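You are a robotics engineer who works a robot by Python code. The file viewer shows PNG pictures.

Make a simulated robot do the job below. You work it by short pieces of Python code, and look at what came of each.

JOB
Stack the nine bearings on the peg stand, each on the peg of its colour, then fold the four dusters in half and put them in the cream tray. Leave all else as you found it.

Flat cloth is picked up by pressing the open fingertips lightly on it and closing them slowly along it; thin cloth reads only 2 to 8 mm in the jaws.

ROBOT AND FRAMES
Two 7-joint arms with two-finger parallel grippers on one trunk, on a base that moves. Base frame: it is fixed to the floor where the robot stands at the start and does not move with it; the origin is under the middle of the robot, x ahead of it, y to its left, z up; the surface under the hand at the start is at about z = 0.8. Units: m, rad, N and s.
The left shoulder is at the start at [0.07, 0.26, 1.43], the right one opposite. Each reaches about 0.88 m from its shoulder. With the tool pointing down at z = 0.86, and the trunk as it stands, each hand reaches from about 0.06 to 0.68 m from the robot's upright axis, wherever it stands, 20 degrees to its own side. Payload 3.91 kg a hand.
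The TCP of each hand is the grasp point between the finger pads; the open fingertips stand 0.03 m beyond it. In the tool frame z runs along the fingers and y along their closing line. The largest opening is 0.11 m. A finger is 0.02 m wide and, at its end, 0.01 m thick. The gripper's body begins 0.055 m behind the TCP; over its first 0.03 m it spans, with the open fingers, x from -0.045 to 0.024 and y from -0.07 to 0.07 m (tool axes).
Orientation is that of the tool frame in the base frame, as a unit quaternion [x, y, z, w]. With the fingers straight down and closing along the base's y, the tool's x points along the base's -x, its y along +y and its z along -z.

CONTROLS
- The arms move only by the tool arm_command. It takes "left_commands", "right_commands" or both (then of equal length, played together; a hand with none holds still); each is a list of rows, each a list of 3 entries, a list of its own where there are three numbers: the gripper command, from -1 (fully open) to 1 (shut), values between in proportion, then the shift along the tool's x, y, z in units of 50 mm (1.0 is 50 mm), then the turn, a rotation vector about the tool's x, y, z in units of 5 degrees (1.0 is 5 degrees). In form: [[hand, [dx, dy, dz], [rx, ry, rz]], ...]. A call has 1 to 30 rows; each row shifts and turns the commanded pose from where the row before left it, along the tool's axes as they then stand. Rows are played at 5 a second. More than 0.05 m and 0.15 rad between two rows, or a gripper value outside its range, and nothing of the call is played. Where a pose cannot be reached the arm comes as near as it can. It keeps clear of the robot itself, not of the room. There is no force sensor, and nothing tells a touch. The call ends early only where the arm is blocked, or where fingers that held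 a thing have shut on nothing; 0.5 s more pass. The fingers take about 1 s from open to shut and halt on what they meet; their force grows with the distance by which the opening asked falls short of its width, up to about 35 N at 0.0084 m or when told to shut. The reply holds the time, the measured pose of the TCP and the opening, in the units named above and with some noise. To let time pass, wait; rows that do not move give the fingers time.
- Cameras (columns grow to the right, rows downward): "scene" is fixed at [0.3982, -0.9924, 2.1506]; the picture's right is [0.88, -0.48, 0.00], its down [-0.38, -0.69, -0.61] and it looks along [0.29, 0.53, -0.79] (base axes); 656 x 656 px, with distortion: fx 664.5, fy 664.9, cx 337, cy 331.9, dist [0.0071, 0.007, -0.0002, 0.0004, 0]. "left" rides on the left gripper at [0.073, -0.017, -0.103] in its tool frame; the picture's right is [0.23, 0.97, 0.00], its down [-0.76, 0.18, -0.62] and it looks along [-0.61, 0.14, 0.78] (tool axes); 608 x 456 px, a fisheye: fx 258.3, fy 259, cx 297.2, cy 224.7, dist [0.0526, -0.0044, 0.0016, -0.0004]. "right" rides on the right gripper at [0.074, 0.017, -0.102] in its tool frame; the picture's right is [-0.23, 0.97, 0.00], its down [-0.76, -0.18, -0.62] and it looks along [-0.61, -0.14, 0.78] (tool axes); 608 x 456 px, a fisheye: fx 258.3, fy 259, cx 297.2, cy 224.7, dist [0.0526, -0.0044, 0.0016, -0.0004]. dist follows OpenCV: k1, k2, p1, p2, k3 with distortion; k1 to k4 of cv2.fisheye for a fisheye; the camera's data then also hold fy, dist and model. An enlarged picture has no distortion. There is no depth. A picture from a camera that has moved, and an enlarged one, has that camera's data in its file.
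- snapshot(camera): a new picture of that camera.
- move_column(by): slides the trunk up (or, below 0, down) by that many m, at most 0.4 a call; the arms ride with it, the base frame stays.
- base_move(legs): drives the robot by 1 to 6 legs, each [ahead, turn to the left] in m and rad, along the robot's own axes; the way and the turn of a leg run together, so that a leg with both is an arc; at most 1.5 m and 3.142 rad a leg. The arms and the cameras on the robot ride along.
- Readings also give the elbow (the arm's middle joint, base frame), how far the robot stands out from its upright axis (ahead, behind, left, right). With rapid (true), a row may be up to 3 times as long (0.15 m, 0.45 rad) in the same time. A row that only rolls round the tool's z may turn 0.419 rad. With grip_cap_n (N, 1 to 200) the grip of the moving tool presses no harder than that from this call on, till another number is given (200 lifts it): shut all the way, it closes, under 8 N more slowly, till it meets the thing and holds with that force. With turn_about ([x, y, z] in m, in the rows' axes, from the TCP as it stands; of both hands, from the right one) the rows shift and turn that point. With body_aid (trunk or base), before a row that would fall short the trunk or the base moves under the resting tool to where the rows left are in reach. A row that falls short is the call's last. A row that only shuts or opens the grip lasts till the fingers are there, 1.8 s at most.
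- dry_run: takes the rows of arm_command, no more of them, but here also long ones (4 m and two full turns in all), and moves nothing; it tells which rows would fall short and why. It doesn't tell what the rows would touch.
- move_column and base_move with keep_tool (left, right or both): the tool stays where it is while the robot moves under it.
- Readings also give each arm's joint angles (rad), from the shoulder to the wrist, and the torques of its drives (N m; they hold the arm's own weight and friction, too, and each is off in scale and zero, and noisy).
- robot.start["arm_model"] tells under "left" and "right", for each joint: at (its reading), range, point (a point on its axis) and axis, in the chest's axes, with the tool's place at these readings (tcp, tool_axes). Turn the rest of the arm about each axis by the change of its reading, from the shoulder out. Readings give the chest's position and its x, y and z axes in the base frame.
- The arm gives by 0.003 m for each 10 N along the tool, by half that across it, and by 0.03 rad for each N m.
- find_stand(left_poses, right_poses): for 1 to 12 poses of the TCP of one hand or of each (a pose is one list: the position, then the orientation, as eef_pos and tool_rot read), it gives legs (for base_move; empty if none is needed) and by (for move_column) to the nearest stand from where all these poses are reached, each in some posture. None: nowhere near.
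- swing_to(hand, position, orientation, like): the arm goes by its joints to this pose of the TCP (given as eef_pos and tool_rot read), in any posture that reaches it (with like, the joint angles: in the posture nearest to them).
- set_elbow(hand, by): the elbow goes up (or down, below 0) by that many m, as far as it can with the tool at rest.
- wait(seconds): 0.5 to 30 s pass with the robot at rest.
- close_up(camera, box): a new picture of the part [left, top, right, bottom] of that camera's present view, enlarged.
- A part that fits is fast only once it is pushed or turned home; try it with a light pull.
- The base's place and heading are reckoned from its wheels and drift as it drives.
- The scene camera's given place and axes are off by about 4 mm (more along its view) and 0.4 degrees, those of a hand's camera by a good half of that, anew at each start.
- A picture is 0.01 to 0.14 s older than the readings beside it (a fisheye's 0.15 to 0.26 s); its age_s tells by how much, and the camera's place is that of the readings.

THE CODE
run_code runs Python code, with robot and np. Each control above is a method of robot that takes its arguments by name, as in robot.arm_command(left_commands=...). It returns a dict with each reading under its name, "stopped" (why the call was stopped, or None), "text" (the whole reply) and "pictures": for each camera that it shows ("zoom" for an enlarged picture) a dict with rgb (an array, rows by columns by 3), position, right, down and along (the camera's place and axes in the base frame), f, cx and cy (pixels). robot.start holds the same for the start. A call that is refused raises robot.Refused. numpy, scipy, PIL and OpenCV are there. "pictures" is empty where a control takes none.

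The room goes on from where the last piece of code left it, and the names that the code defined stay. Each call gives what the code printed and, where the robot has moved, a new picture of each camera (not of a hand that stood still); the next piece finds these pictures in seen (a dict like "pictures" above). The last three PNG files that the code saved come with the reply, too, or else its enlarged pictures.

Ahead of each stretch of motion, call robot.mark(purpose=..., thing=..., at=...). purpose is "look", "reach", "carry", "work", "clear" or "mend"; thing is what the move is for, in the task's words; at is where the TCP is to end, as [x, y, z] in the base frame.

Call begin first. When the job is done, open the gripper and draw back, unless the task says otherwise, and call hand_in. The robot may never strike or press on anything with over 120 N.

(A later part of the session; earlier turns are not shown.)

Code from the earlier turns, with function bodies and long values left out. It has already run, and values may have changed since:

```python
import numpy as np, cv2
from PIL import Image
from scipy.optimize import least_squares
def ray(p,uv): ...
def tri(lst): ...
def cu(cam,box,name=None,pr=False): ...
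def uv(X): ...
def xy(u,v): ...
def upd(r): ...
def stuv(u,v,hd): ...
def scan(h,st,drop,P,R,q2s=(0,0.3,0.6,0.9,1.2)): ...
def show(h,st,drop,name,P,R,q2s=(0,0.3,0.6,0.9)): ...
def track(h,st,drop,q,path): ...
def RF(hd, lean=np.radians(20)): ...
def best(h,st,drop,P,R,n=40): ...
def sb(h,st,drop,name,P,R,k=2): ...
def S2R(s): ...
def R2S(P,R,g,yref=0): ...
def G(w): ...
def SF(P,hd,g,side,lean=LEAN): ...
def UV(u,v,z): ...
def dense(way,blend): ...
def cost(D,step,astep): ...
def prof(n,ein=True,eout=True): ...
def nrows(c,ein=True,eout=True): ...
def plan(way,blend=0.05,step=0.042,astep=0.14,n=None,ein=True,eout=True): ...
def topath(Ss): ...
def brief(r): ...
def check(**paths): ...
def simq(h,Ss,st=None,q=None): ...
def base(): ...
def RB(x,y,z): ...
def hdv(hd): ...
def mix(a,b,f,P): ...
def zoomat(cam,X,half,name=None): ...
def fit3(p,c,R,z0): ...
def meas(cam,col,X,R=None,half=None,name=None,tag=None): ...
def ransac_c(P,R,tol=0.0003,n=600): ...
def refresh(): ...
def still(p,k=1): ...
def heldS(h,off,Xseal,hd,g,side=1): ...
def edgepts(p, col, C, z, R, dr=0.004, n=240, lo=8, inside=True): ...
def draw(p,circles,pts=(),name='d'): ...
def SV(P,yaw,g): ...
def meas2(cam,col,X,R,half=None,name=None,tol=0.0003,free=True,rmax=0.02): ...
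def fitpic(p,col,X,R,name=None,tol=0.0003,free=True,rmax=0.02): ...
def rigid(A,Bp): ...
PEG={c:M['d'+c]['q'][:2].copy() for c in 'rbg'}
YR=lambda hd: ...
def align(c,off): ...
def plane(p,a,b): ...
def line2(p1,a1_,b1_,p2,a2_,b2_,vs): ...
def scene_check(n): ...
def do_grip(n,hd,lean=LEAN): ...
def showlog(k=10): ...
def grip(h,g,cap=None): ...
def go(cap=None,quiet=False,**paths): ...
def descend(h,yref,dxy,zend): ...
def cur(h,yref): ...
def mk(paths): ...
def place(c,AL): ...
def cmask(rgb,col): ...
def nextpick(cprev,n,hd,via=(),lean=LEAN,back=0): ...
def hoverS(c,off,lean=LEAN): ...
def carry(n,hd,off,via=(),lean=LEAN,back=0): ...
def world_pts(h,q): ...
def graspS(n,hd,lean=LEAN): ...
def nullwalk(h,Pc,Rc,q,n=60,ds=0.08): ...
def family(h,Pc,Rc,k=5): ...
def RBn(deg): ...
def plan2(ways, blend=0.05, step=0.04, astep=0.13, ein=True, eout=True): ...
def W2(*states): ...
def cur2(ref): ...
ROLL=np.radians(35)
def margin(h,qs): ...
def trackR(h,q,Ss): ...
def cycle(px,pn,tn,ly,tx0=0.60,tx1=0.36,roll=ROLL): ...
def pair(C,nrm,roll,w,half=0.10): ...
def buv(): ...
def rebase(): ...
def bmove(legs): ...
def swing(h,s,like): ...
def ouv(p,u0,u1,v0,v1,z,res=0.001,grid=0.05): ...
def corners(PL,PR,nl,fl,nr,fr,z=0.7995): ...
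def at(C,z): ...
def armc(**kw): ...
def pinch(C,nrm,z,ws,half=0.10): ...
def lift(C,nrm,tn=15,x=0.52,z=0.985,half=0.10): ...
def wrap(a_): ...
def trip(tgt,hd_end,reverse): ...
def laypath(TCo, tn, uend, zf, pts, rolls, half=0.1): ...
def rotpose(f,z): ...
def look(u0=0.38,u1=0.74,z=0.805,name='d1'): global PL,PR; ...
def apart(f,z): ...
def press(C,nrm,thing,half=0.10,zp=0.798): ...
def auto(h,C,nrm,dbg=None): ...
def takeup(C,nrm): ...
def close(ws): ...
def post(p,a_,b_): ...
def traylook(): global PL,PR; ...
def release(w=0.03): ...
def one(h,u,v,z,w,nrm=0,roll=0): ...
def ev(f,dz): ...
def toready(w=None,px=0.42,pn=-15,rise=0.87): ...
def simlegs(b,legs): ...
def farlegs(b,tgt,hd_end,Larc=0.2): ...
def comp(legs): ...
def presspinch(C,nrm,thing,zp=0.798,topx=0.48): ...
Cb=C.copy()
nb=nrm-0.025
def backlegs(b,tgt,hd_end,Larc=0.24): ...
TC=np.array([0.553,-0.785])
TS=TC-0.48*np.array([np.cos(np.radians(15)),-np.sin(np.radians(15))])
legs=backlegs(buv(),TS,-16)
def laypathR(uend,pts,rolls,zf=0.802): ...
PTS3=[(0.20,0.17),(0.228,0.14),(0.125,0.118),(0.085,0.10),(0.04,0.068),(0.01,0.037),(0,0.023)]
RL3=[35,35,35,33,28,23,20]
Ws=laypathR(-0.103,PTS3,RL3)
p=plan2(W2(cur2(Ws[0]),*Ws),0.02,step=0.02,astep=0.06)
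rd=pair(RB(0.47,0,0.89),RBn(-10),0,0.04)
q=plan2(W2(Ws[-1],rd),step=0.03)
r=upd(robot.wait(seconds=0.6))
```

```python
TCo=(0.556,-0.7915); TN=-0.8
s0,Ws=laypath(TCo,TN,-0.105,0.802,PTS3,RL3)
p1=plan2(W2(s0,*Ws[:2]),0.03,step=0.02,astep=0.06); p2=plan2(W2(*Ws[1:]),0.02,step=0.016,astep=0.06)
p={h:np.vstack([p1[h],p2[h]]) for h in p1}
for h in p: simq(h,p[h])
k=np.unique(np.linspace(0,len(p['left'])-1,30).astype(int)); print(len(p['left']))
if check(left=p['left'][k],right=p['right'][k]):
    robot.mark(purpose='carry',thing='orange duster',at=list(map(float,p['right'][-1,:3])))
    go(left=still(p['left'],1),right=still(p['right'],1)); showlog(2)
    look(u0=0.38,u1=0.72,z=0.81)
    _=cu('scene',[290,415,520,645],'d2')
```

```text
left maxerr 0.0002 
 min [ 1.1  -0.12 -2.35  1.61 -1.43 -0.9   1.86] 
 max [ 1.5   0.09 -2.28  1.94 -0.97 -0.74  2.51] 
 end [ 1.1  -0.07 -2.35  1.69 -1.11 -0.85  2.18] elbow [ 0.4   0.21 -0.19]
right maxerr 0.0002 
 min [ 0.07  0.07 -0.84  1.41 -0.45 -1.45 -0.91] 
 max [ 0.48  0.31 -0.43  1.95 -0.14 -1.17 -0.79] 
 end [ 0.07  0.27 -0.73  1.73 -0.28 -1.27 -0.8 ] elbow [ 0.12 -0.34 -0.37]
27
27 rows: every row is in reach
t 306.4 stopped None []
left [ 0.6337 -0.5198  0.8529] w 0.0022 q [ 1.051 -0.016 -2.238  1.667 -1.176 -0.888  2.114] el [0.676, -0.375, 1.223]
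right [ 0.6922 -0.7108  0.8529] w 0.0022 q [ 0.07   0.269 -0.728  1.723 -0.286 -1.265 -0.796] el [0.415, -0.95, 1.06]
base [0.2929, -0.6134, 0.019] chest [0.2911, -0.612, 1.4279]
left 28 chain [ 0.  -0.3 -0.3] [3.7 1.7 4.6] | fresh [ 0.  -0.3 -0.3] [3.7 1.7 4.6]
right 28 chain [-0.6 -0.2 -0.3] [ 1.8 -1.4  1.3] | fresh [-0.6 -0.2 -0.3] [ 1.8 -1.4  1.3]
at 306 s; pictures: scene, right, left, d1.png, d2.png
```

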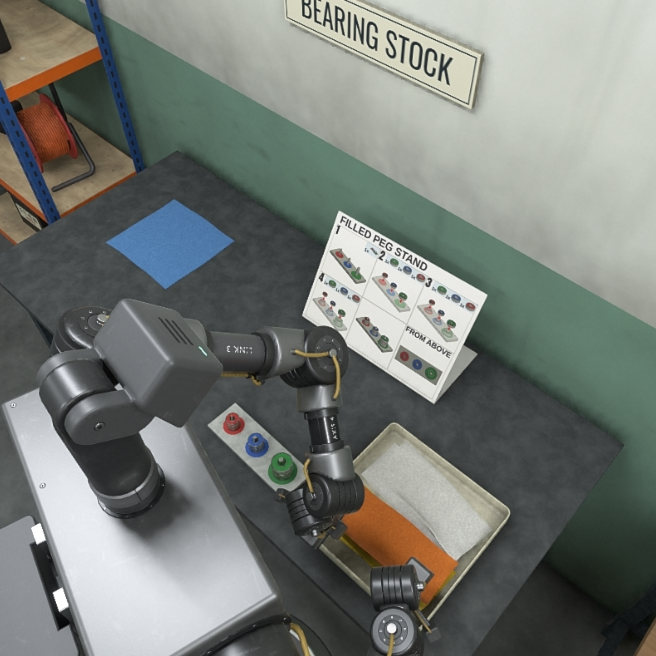

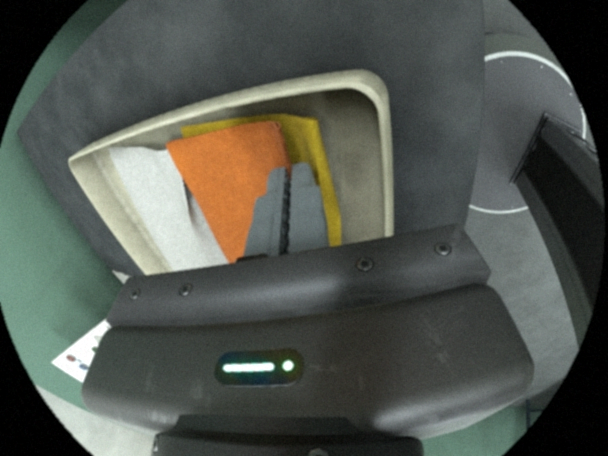

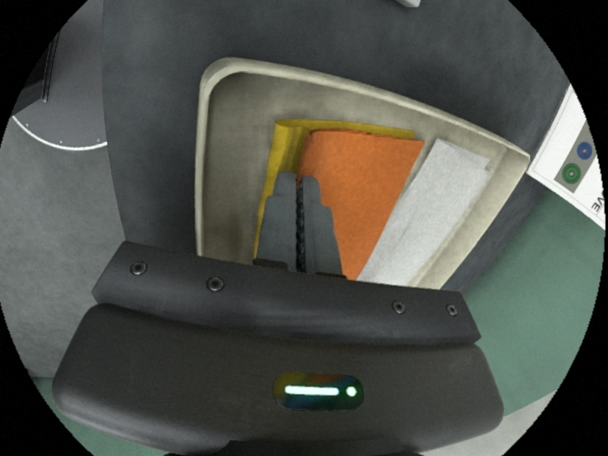

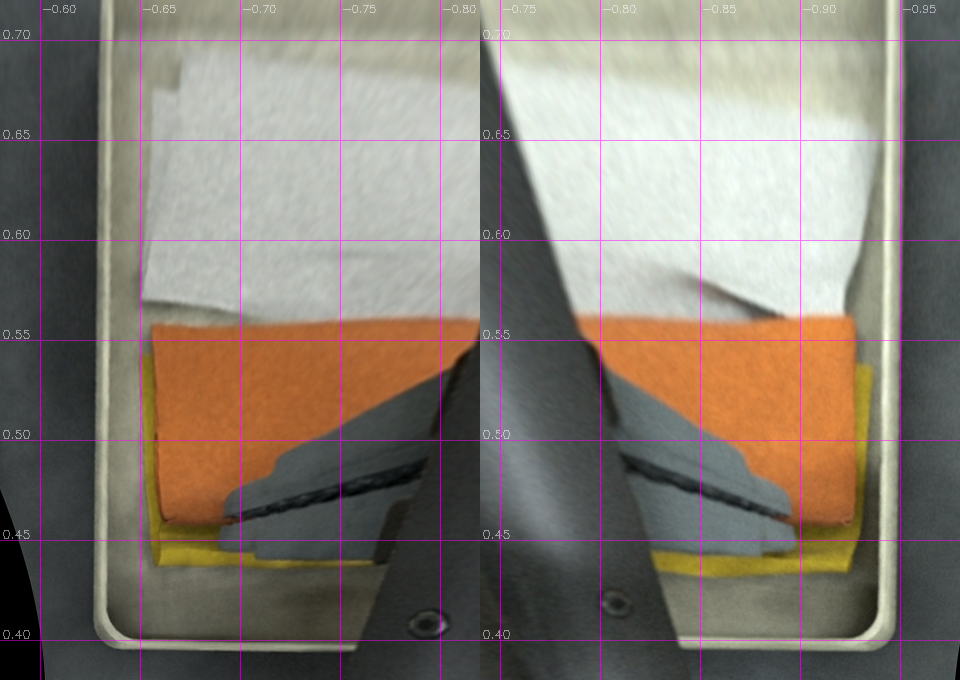

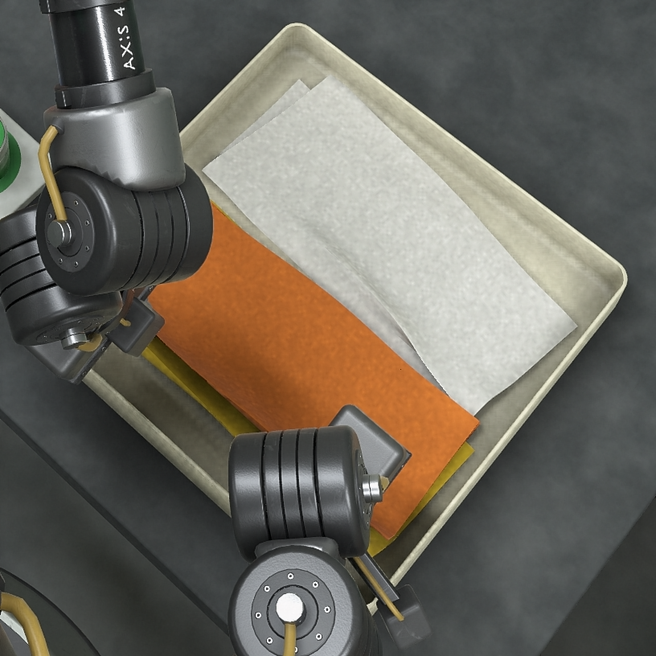

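```python
_=cu('left',[290,105,440,185],'d1'); _=cu('right',[150,100,300,200],'d2'); _=cu('scene',[425,540,475,605],'d3')
```

```text
at 306 s; pictures: d1.png, d2.png, d3.png
```

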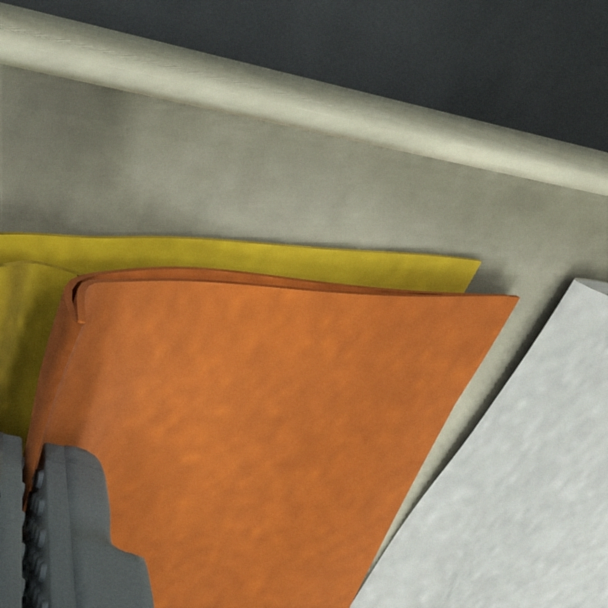

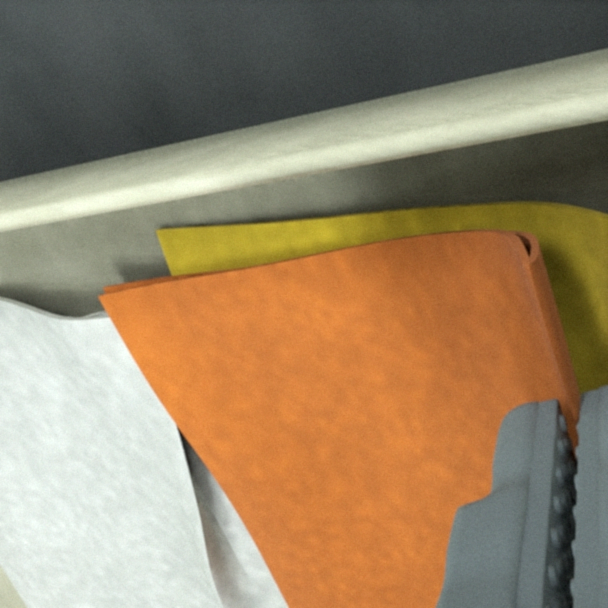

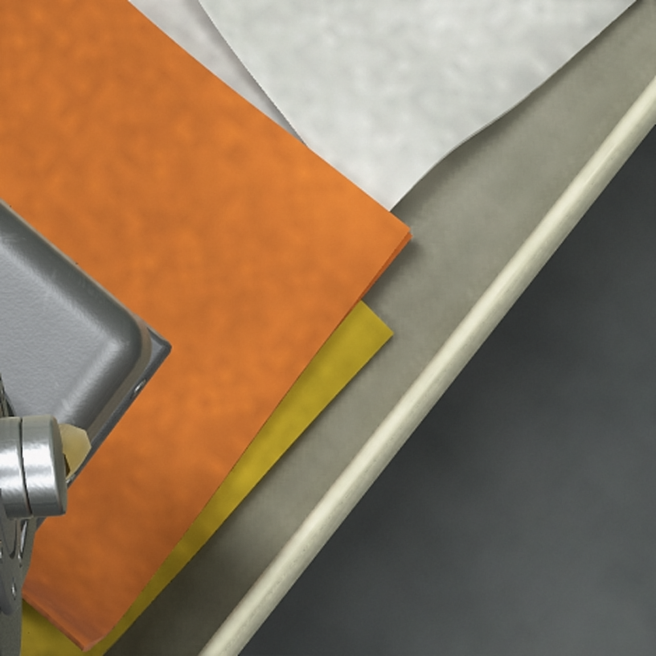

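```python
robot.mark(purpose='clear',thing='orange duster',at=list(map(float,RB(0.45,-0.1,0.92))))
release()
ok=toready(px=0.47,pn=-10)
_=cu('scene',[290,415,520,645],'d2')
pin=pair(RB(0.47,0,0.798),RBn(-10),0,0.04); l1_=pair(RB(0.47,0,0.90),RBn(-10),ROLL*0.55,0.04); top=pair(RB(0.52,0,0.99),RBn(15),ROLL,0.04)
PTS4=[(0.135,0.18),(0.178,0.175),(0.175,0.135),(0.11,0.105),(0.055,0.074),(0.012,0.04),(0,0.024)]; RL4=[35,35,35,35,30,24,22]
Ws=laypathR(0.021,PTS4,RL4)
p=plan2(W2(cur2(pin),pin,l1_,top,*Ws),0.005,step=0.034,astep=0.1)
for h in p: simq(h,p[h])
k=np.unique(np.linspace(0,len(p['left'])-1,30).astype(int)); print(len(p['left']))
check(left=p['left'][k],right=p['right'][k])
Cbl=np.array([0.7421,0.2164])+np.array([0.018,0.008]); hd=10
tgt=Cbl-0.47*np.array([np.cos(np.radians(hd)),np.sin(np.radians(hd))])
legs=farlegs(buv(),tgt,hd,0.24); print(tgt,legs,simlegs(buv(),legs))
```

```text
left maxerr 0.0000 
 min [ 1.07  0.   -2.22  1.4  -1.19 -0.86  1.13] 
 max [ 1.34  0.14 -2.12  1.8  -0.95 -0.13  2.11] 
 end [ 1.34  0.12 -2.13  1.4  -0.95 -0.13  1.13] elbow [ 0.43  0.28 -0.1 ]
right maxerr 0.0001 
 min [-0.   -0.14 -0.64  1.6  -0.56 -1.83 -0.93] 
 max [ 0.18  0.22 -0.23  1.79 -0.37 -1.33 -0.76] 
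 end [ 0.18 -0.14 -0.23  1.6  -0.39 -1.83 -0.76] elbow [ 0.17 -0.2  -0.36]
10 rows: every row is in reach
t 309.9 stopped None []
left [ 0.7777 -0.5052  0.9203] w 0.0403 q [ 1.333  0.122 -2.124  1.395 -0.962 -0.138  1.126] el [0.721, -0.324, 1.323]
right [ 0.7473 -0.7031  0.9208] w 0.0403 q [ 0.182 -0.14  -0.236  1.602 -0.372 -1.826 -0.78 ] el [0.461, -0.809, 1.066]
base [0.2929, -0.6134, 0.019] chest [0.291, -0.6114, 1.4278]
left maxerr 0.0002 
 min [ 1.15 -0.04 -2.22  1.14 -1.44 -0.81  0.99] 
 max [ 1.47  0.2  -2.1   1.85 -0.81 -0.11  2.32] 
 end [ 1.15  0.06 -2.22  1.44 -0.9  -0.71  1.68] elbow [ 0.41  0.26 -0.17]
right maxerr 0.0001 
 min [ 0.16 -0.13 -0.69  1.1  -0.5  -1.78 -0.92] 
 max [ 0.64  0.15 -0.25  1.87 -0.24 -1.02 -0.45] 
 end [ 0.28  0.13 -0.62  1.39 -0.34 -1.16 -0.86] elbow [ 0.2  -0.29 -0.36]
26
26 rows: every row is in reach
[0.2972 0.1428] [[0, np.float64(1.7782237211324223)], [np.float64(0.6546242716774023), 0], [0.24, np.float64(-1.3085315305740102)]] (array([ 0.2972,  0.1428, 10.    ]), np.float64(0.2621772292173091), np.float64(0.3525241271439588))
at 310 s; pictures: scene, right, left, d2.png
```

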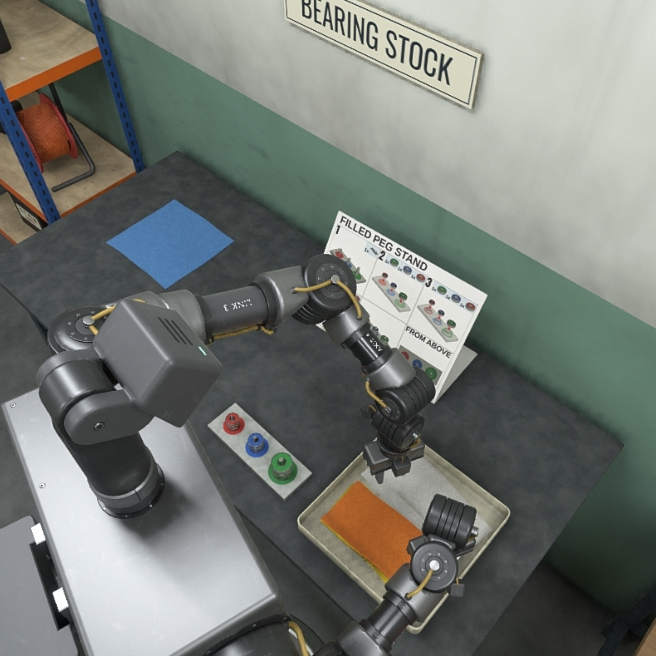

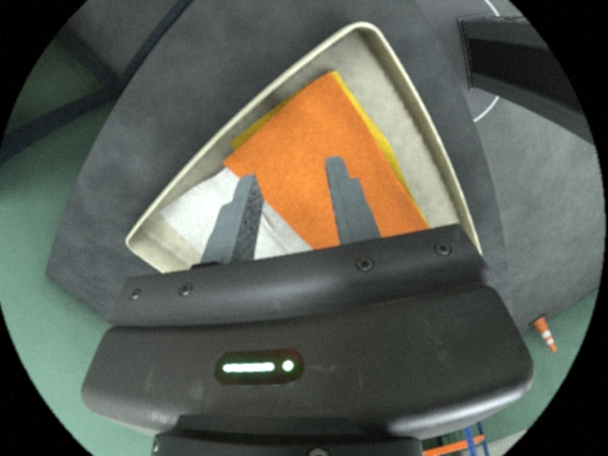

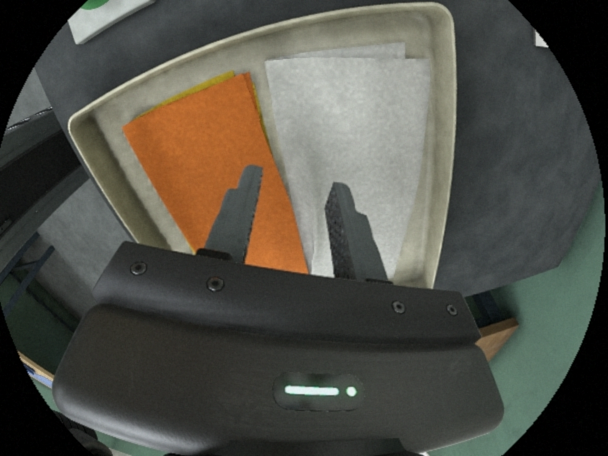

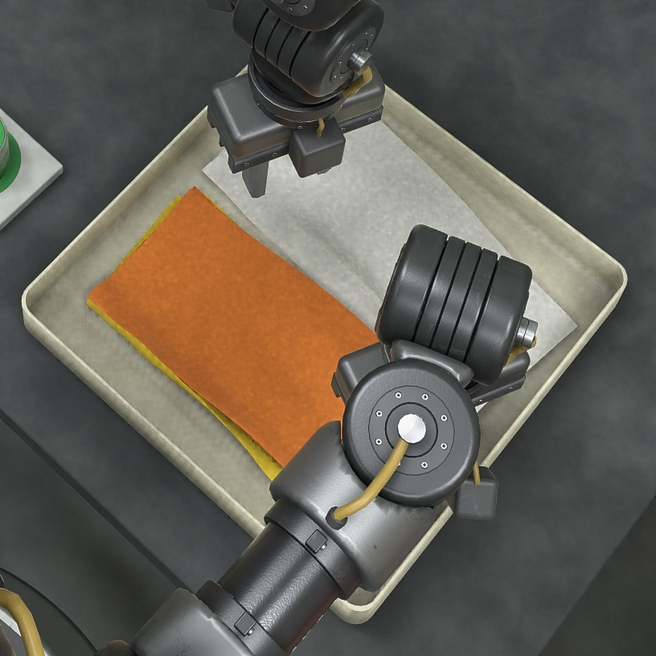

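```python
hd=14; tgt=Cbl-0.475*np.array([np.cos(np.radians(hd)),np.sin(np.radians(hd))])
legs=farlegs(buv(),tgt,hd,0.24); print(tgt,legs,simlegs(buv(),legs))
robot.mark(purpose='reach',thing='blue duster',at=list(map(float,UV(*Cbl,0.83))))
r=bmove(comp(legs))
r=upd(robot.wait(seconds=0.5)); rebase(); print(buv(),tgt)
PL=robot.snapshot(camera='left')['pictures']['left']; PR=robot.snapshot(camera='right')['pictures']['right']
Image.fromarray(np.hstack([ouv(p_,0.58,0.94,0.02,0.42,0.8,0.0008) for p_ in(PL,PR)])).save('d1.png')
_=cu('scene',[290,415,520,645],'d2')
```

```text
[0.2992 0.1095] [[0, np.float64(1.7641504260440306)], [np.float64(0.6163185053980517), 0], [0.24, np.float64(-1.2246450654058454)]] (array([ 0.2992,  0.1095, 14.    ]), np.float64(0.2724546735904709), np.float64(0.3839772496001531))
t 321.9 base uv [ 0.2856  0.1011 12.7678]
[ 0.2856  0.1011 12.7678] [0.2992 0.1095]
at 322 s; pictures: scene, right, left, d1.png, d2.png
```

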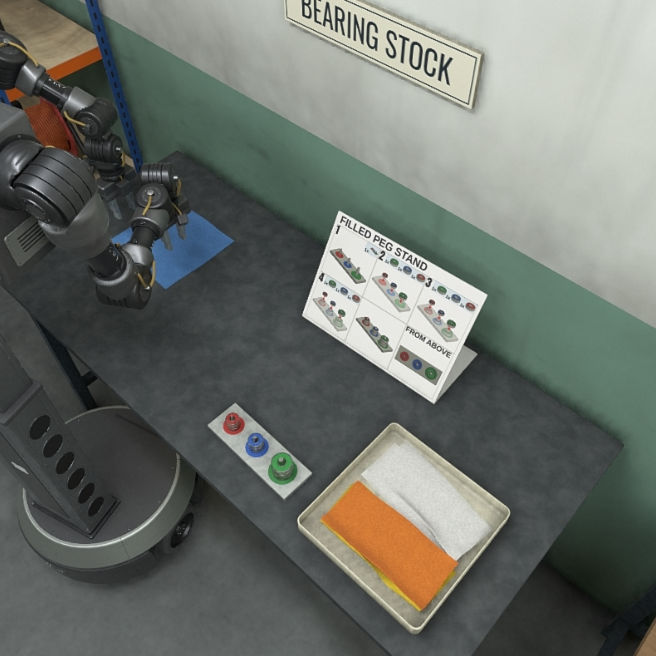

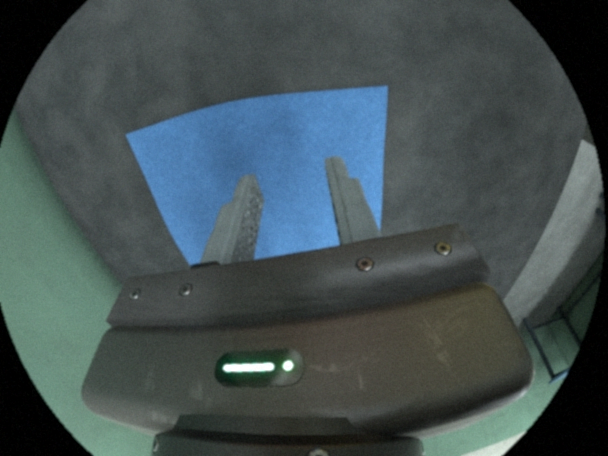

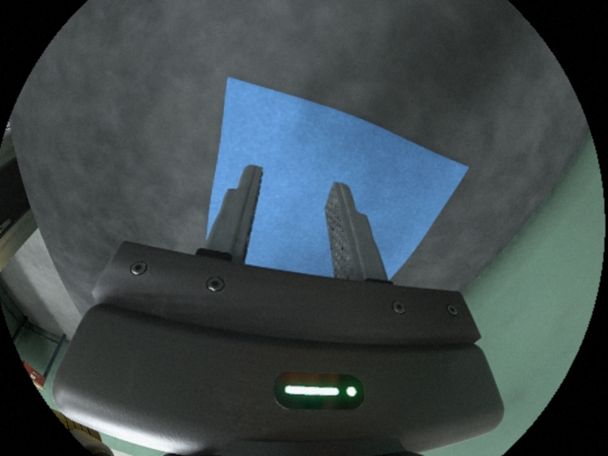

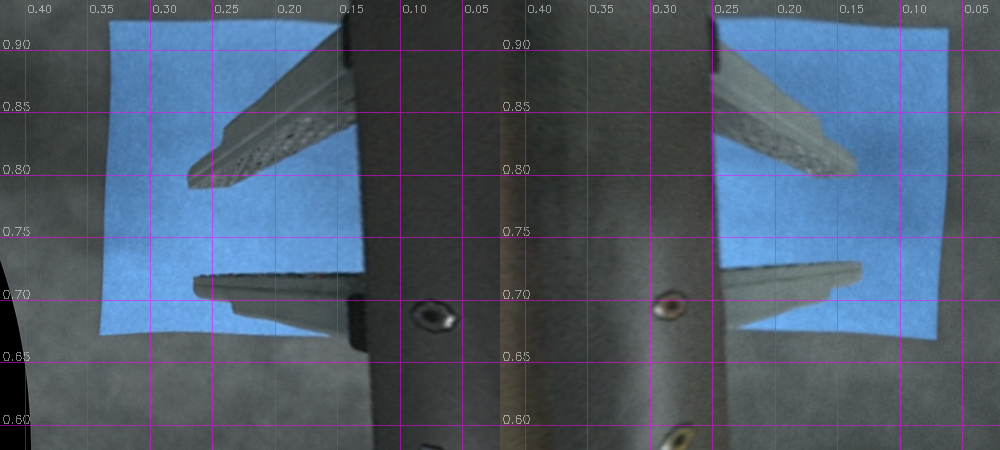

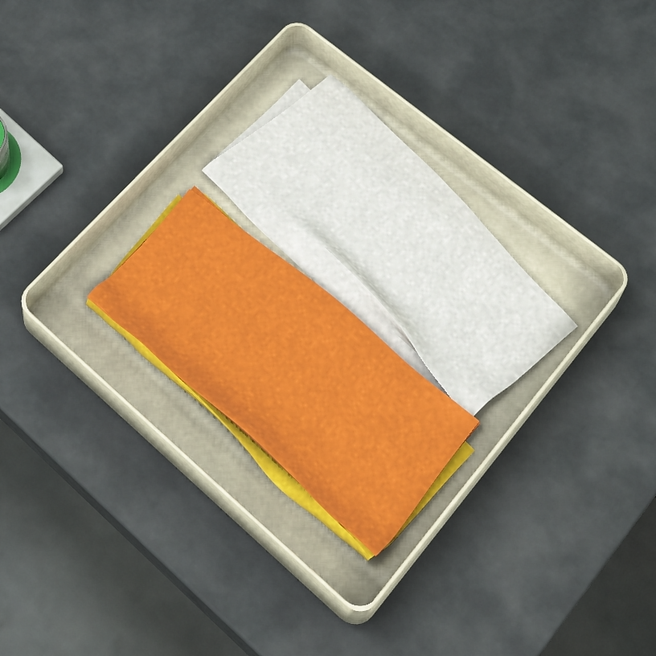

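```python
C,nrm=corners(PL,PR,(228,77),(468,167),(388,86),(125,134))
Cb=C.copy(); Cb[:2]+=xy(0.0005,0); nb=nrm-0.02
if presspinch(Cb,nb,'blue duster',topx=0.52):
    try: o=takeup(C,nrm)
    except Exception as ex: print(ex)
    _=cu('left',[150,70,450,300],'d2'); _=cu('right',[150,70,450,300],'d3')
```

```text
{'nl': [0.6738, 0.3402], 'fl': [0.9244, 0.3322], 'nr': [0.6658, 0.0717], 'fr': [0.9157, 0.0618]}
centre [0.7949 0.2015] len 0.26961068933524424 depths 0.2507067673687197 0.25008989075183385 nrm -1.7642098204585512
20 rows: every row is in reach
left 16 chain [-1.1 -0.8  3.3] [-1.6  1.2 -2.4] | fresh [-1.1 -0.8  3.3] [-1.6  1.2 -2.4]
right 16 chain [-0.2  0.4  3.6] [ 0.4 -2.8  0.4] | fresh [-0.2  0.4  3.6] [ 0.4 -2.8  0.4]
t 327.9 stopped None []
left [0.6671 0.5332 0.8313] w 0.0022 q [ 1.117 -0.127 -2.264  0.646 -0.829  0.168  0.724] el [0.485, 0.549, 1.247]
right [0.7201 0.3413 0.8316] w 0.0022 q [ 0.293 -0.086 -0.316  1.189 -0.136 -1.492 -0.838] el [0.53, 0.104, 1.076]
base [0.2404, 0.1844, 0.537] chest [0.2387, 0.1844, 1.4275]
left w 0.0022 near 112.0 far 110.5  (from the tcp: 113.2, 109.3; diff -3.9)
right w 0.0022 near 109.4 far 109.1  (from the tcp: 107.9, 110.6; diff 2.8)
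at 328 s; pictures: scene, right, left, d1.png, d2.png, d3.png
```

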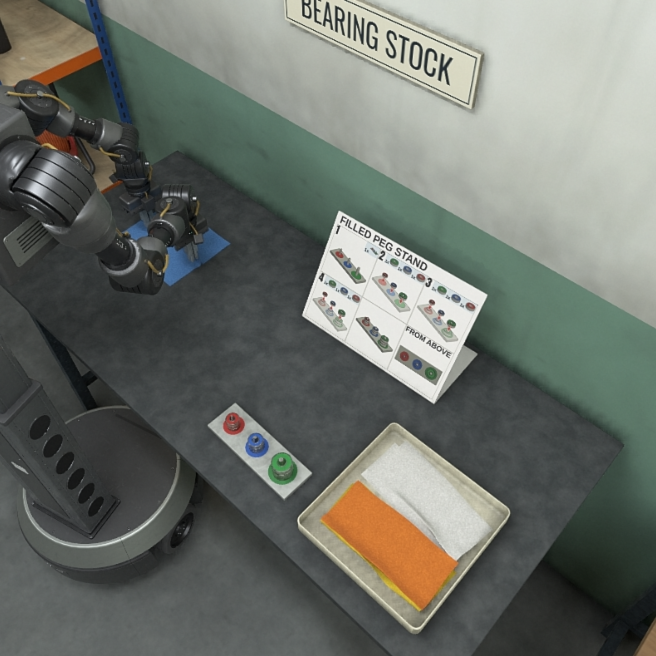

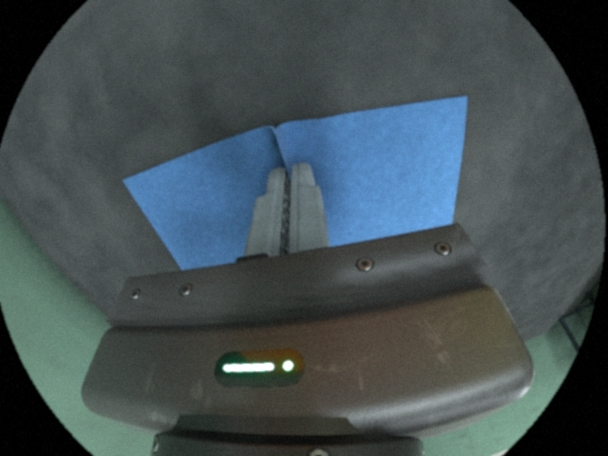

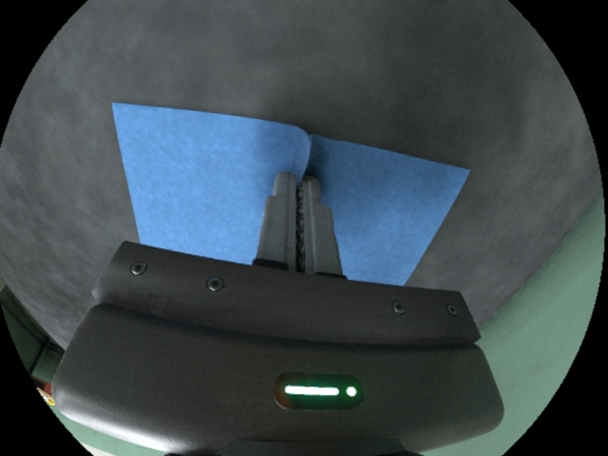

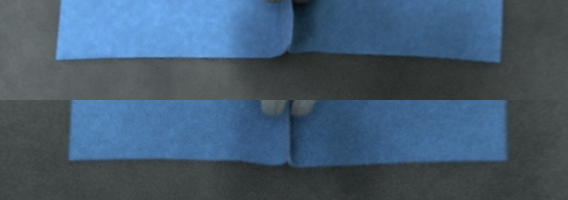

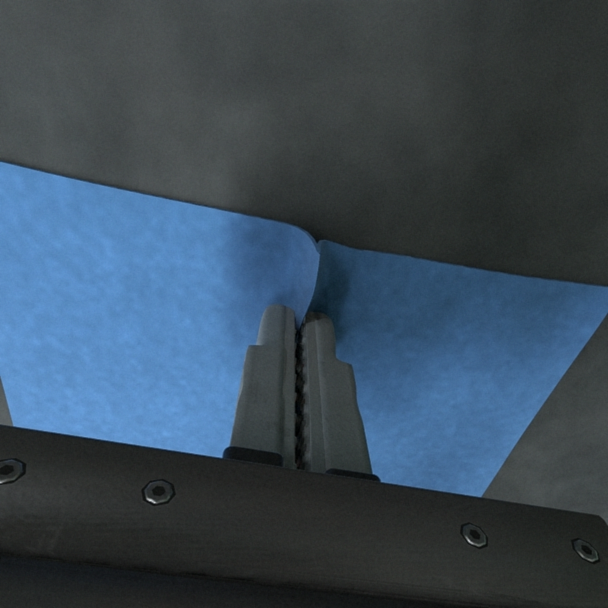

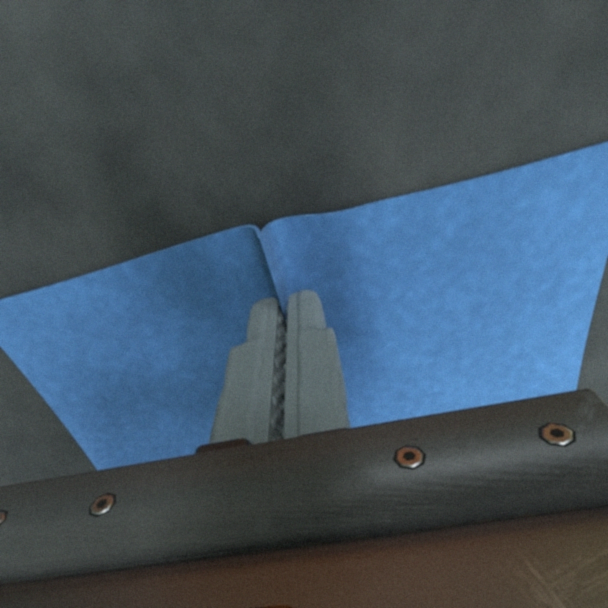

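```python
import inspect
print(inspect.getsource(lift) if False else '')
p=lift(Cb,nb,x=0.52,z=0.99)
print({k:len(v) for k,v in p.items()})
try:
    print(simq(**p))
except Exception as e:
    print('simq',e)
print(check(**p))
```

```text
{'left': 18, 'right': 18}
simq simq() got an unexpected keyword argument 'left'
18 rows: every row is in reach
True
at 328 s; pictures: scene
```

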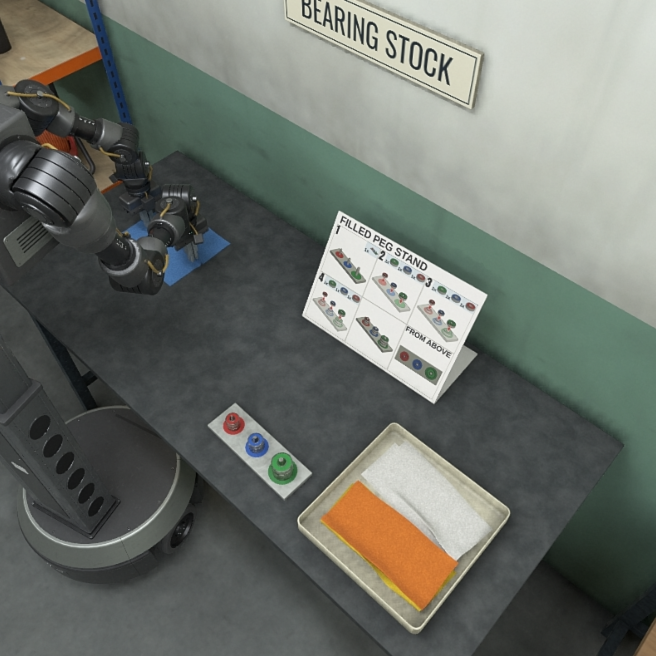

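```python
print(p['left'][-1],p['right'][-1])
print(buv())
```

```text
[ 0.6036  0.5078  1.0146 -0.772   0.4261  0.4377  1.    ] [0.7469 0.3683 1.0146 2.3696 0.4261 0.4377 1.    ]
[ 0.2856  0.1011 12.7678]
at 328 s; pictures: none, as the robot has not moved
```

```python
for h in ['left','right']:
    try: print(h, simq(h,p[h]))
    except Exception as e: print('simq',e)
```

```text
left maxerr 0.0002 
 min [ 1.13 -0.11 -2.25  0.7  -1.44 -0.81  0.74] 
 max [ 1.45  0.16 -2.05  1.85 -0.79  0.13  2.35] 
 end [ 1.45 -0.06 -2.19  1.85 -1.44 -0.76  2.35] elbow [ 0.44  0.21 -0.06]
left [[ 1.1343 -0.1078 -2.2471  0.6986 -0.8306  0.1321  0.7398]
 [ 1.175  -0.0585 -2.21    0.8312 -0.835   0.0528  0.777 ]
 [ 1.2187  0.0004 -2.1774  0.9898 -0.8291 -0.0504  0.8277]
 [ 1.2556  0.054  -2.1577  1.1365 -0.8139 -0.1576  0.8772]
 [ 1.2835  0.0964 -2.1486  1.2563 -0.7953 -0.2566  0.9175]
 [ 1.3069  0.1292 -2.1416  1.3621 -0.7892 -0.3552  0.9688]
 [ 1.3256  0.15   -2.1327  1.4518 -0.8054 -0.4483  1.0405]
 [ 1.3389  0.1597 -2.1216  1.5229 -0.8418 -0.5285  1.1279]
 [ 1.3478  0.1608 -2.1089  1.5789 -0.8933 -0.5951  1.2263]
 [ 1.3534  0.1552 -2.0956  1.6235 -0.9563 -0.6497  1.3336]
 [ 1.3567  0.1446 -2.0825  1.6601 -1.0278 -0.6945  1.4486]
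 [ 1.3593  0.1301 -2.0708  1.6936 -1.1061 -0.7331  1.572 ]
 [ 1.3617  0.1117 -2.0616  1.7248 -1.1902 -0.7657  1.7042]
 [ 1.3642  0.0892 -2.0559  1.7541 -1.2791 -0.7911  1.8453]
 [ 1.3674  0.0625 -2.0549  1.7819 -1.3707 -0.8085  1.9944]
 [ 1.3898  0.0207 -2.0883  1.8125 -1.4361 -0.8038  2.1592]
 [ 1.4343 -0.0303 -2.1583  1.8397 -1.4361 -0.7753  2.2883]
 [ 1.4547 -0.0563 -2.1903  1.8528 -1.4361 -0.7613  2.3508]]
right maxerr 0.0001 
 min [ 0.2  -0.08 -0.63  1.22 -0.33 -1.6  -1.06] 
 max [ 0.28  0.13 -0.32  1.88 -0.07 -1.43 -0.66] 
 end [ 0.2   0.07 -0.4   1.88 -0.33 -1.43 -1.06] elbow [ 0.17 -0.27 -0.36]
right [[ 0.2848 -0.0828 -0.3203  1.2165 -0.1338 -1.5056 -0.8334]
 [ 0.2697 -0.0728 -0.3384  1.2861 -0.1294 -1.5389 -0.8224]
 [ 0.2506 -0.0503 -0.38    1.3773 -0.1175 -1.5683 -0.7978]
 [ 0.2359 -0.0152 -0.442   1.4677 -0.0996 -1.5855 -0.759 ]
 [ 0.2305  0.0274 -0.5137  1.5444 -0.0794 -1.5929 -0.7112]
 [ 0.233   0.0692 -0.5775  1.6123 -0.0671 -1.5952 -0.6725]
 [ 0.2381  0.1015 -0.618   1.6687 -0.0683 -1.5919 -0.6575]
 [ 0.2416  0.1218 -0.6342  1.7121 -0.0799 -1.5836 -0.6656]
 [ 0.2417  0.1318 -0.6314  1.7452 -0.0983 -1.5715 -0.6912]
 [ 0.2385  0.1334 -0.6144  1.7705 -0.1212 -1.557  -0.7292]
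 [ 0.2329  0.1287 -0.5877  1.7907 -0.1475 -1.5409 -0.7754]
 [ 0.2271  0.1219 -0.5589  1.809  -0.175  -1.5242 -0.823 ]
 [ 0.2214  0.1137 -0.5291  1.8262 -0.2037 -1.5069 -0.8708]
 [ 0.216   0.104  -0.4983  1.8421 -0.2336 -1.4891 -0.9186]
 [ 0.2111  0.093  -0.4666  1.8568 -0.265  -1.4708 -0.9663]
 [ 0.2066  0.0807 -0.4341  1.8704 -0.2981 -1.452  -1.0134]
 [ 0.2039  0.0713 -0.4108  1.8791 -0.3226 -1.4385 -1.0459]
 [ 0.2029  0.067  -0.3998  1.8833 -0.3348 -1.4317 -1.0613]]
at 328 s; pictures: none, as the robot has not moved
```

```python
robot.mark(purpose='work',thing='blue duster',at=[float(x) for x in (np.array(p['left'][-1][:3])+np.array(p['right'][-1][:3]))/2])
r=go(left=still(p['left'],1),right=still(p['right'],1))
brief(r) if r is not None else None
```

```text
t 332.1 stopped None []
left [0.6036 0.5082 1.0147] w 0.0022 q [ 1.456 -0.058 -2.194  1.859 -1.436 -0.766  2.358] el [0.511, 0.5939, 1.366]
right [0.7461 0.3684 1.0149] w 0.0022 q [ 0.202  0.072 -0.403  1.888 -0.354 -1.429 -1.038] el [0.531, 0.037, 1.063]
base [0.2404, 0.1844, 0.537] chest [0.2406, 0.1855, 1.4277]
t 332.1 stopped None []
left [0.6036 0.5082 1.0147] w 0.0022 q [ 1.456 -0.058 -2.194  1.859 -1.436 -0.766  2.358] el [0.511, 0.5939, 1.366]
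right [0.7461 0.3684 1.0149] w 0.0022 q [ 0.202  0.072 -0.403  1.888 -0.354 -1.429 -1.038] el [0.531, 0.037, 1.063]
base [0.2404, 0.1844, 0.537] chest [0.2406, 0.1855, 1.4277]
at 332 s; pictures: scene, right, left
```

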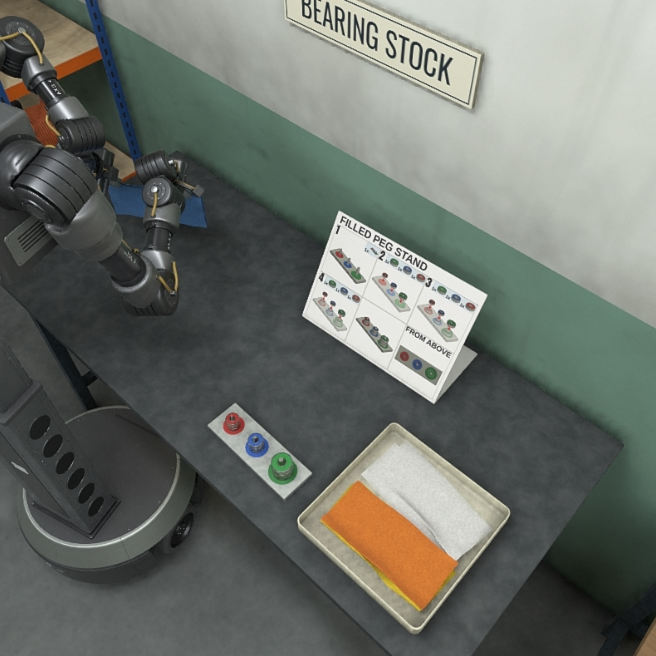

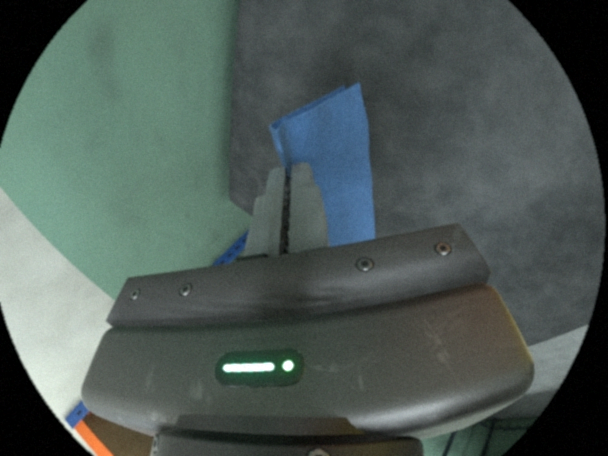

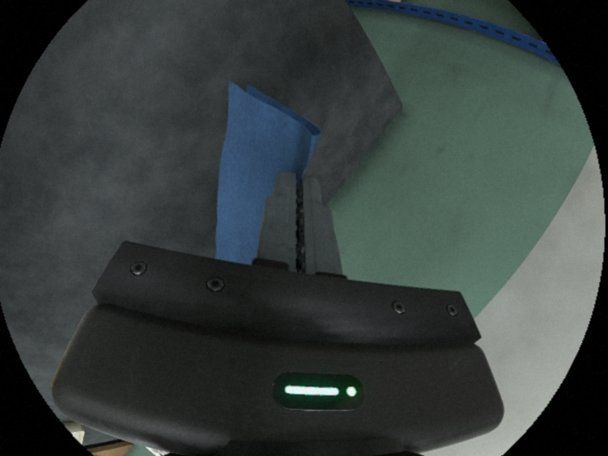

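```python
TC=np.array([0.556,-0.79]); TS=TC-0.48*np.array([np.cos(np.radians(15)),-np.sin(np.radians(15))])
print(buv(),TS)
legs=backlegs(buv(),TS,-16)
print(np.round(legs,3))
print(simlegs(buv(),legs))
print(comp(legs))
```

```text
[ 0.2856  0.1011 12.7678] [ 0.0924 -0.6658]
[[-0.24   1.27 ]
 [-0.599  0.   ]
 [ 0.    -1.772]]
(array([  0.0924,  -0.6658, -16.    ]), np.float64(0.253604860419847), np.float64(0.3999538757079282))
[[-0.24, np.float64(1.2910037239181757)], [np.float64(-0.6070678104826983), np.float64(0.0)], [0, np.float64(-1.793097138878289)]]
at 332 s; pictures: none, as the robot has not moved
```

```python
print(PEG)
pegs=[uv(np.array(v[:2].tolist()+[0.8]))[:2] if hasattr(v,'tolist') else v for v in (PEG.values() if isinstance(PEG,dict) else PEG)]
print(np.round(pegs,3))
for pgp in pegs: print('radius from stand', np.linalg.norm(np.array(pgp)-TS))
# hands relative to base
b=buv()
for h in ['left','right']:
    X=np.array(p[h][-1][:3]); d=np.array(uv(X)[:2])-b[:2]
    a=np.radians(b[2]); print(h, np.round([d@[np.cos(a),np.sin(a)], d@[-np.sin(a),np.cos(a)]],3), np.linalg.norm(d))
```

```text
{'r': array([ 0.5617, -0.189 ]), 'b': array([ 0.5834, -0.2644]), 'g': array([ 0.6072, -0.3473])}
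[[ 0.476 -0.353]
 [ 0.473 -0.432]
 [ 0.47  -0.518]]
radius from stand 0.4946527469451332
radius from stand 0.44692738275700755
radius from stand 0.4056524185433098
left [0.477 0.092] 0.4863055651504564
right [ 0.529 -0.101] 0.5388204376948122
at 332 s; pictures: none, as the robot has not moved
```

```python
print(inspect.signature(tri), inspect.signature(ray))
S=robot.snapshot(camera='scene')['pictures']['scene']; Rr=robot.snapshot(camera='right')['pictures']['right']; Ll=robot.snapshot(camera='left')['pictures']['left']
zs_=cu('scene',[90,150,230,290],'d1'); zr_=cu('right',[240,50,420,230],'d2'); zl_=cu('left',[180,50,360,230],'d3')
```

```text
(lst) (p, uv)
at 333 s; pictures: d1.png, d2.png, d3.png
```

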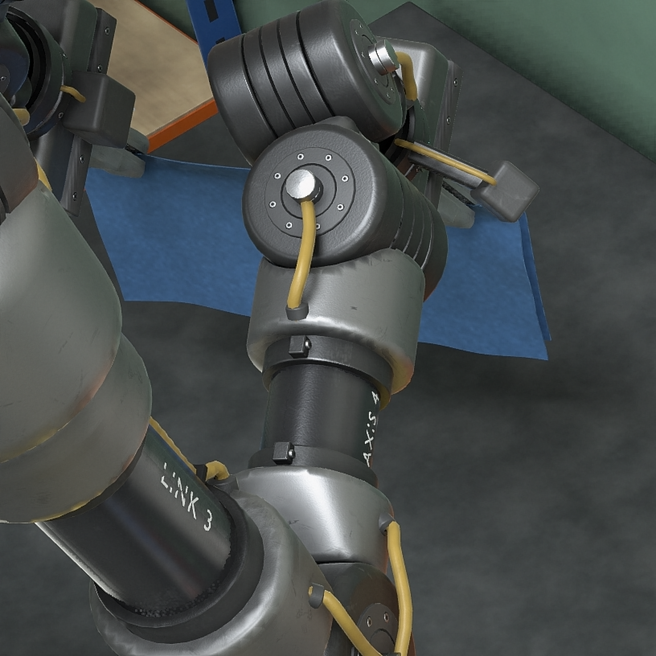

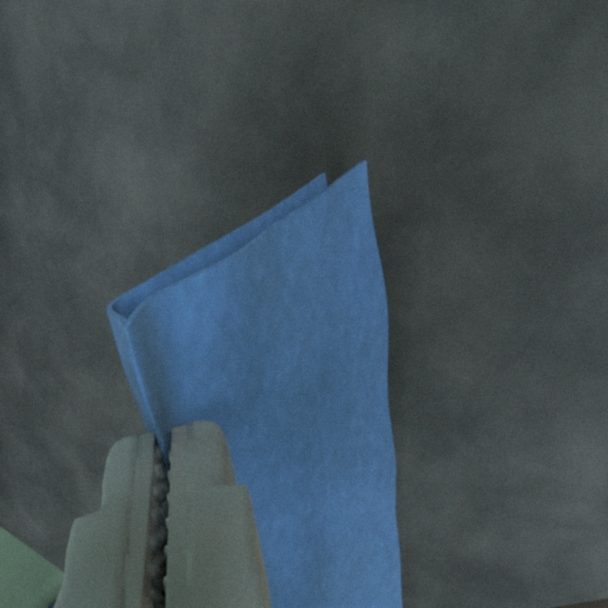

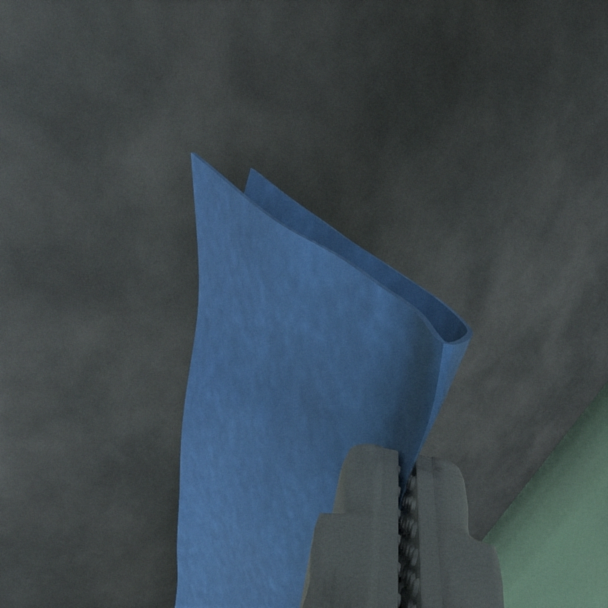

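```python
print(tri([(zs_,(548,359)),(zr_,(366,160))]))
print(tri([(zs_,(551,341)),(zr_,(325,173))]))
```

```text
(array([0.7624, 0.3655, 0.8708]), [0.02723684707138274, 0.027236847071383172])
(array([0.7667, 0.3674, 0.8843]), [0.02747350113832074, 0.02747350113832071])
at 333 s; pictures: none, as the robot has not moved
```

```python
robot.mark(purpose='carry',thing='blue duster',at=[float(x) for x in UV(0.556,-0.79,1.0)])
r=bmove(comp(legs))
upd(robot.wait(seconds=0.6)); rebase(); print(buv())
traylook()
```

```text
t 343.7 base uv [  0.0926  -0.6593 -16.2238]
[  0.0926  -0.6593 -16.2238]
at 345 s; pictures: scene, right, left, d1.png
```

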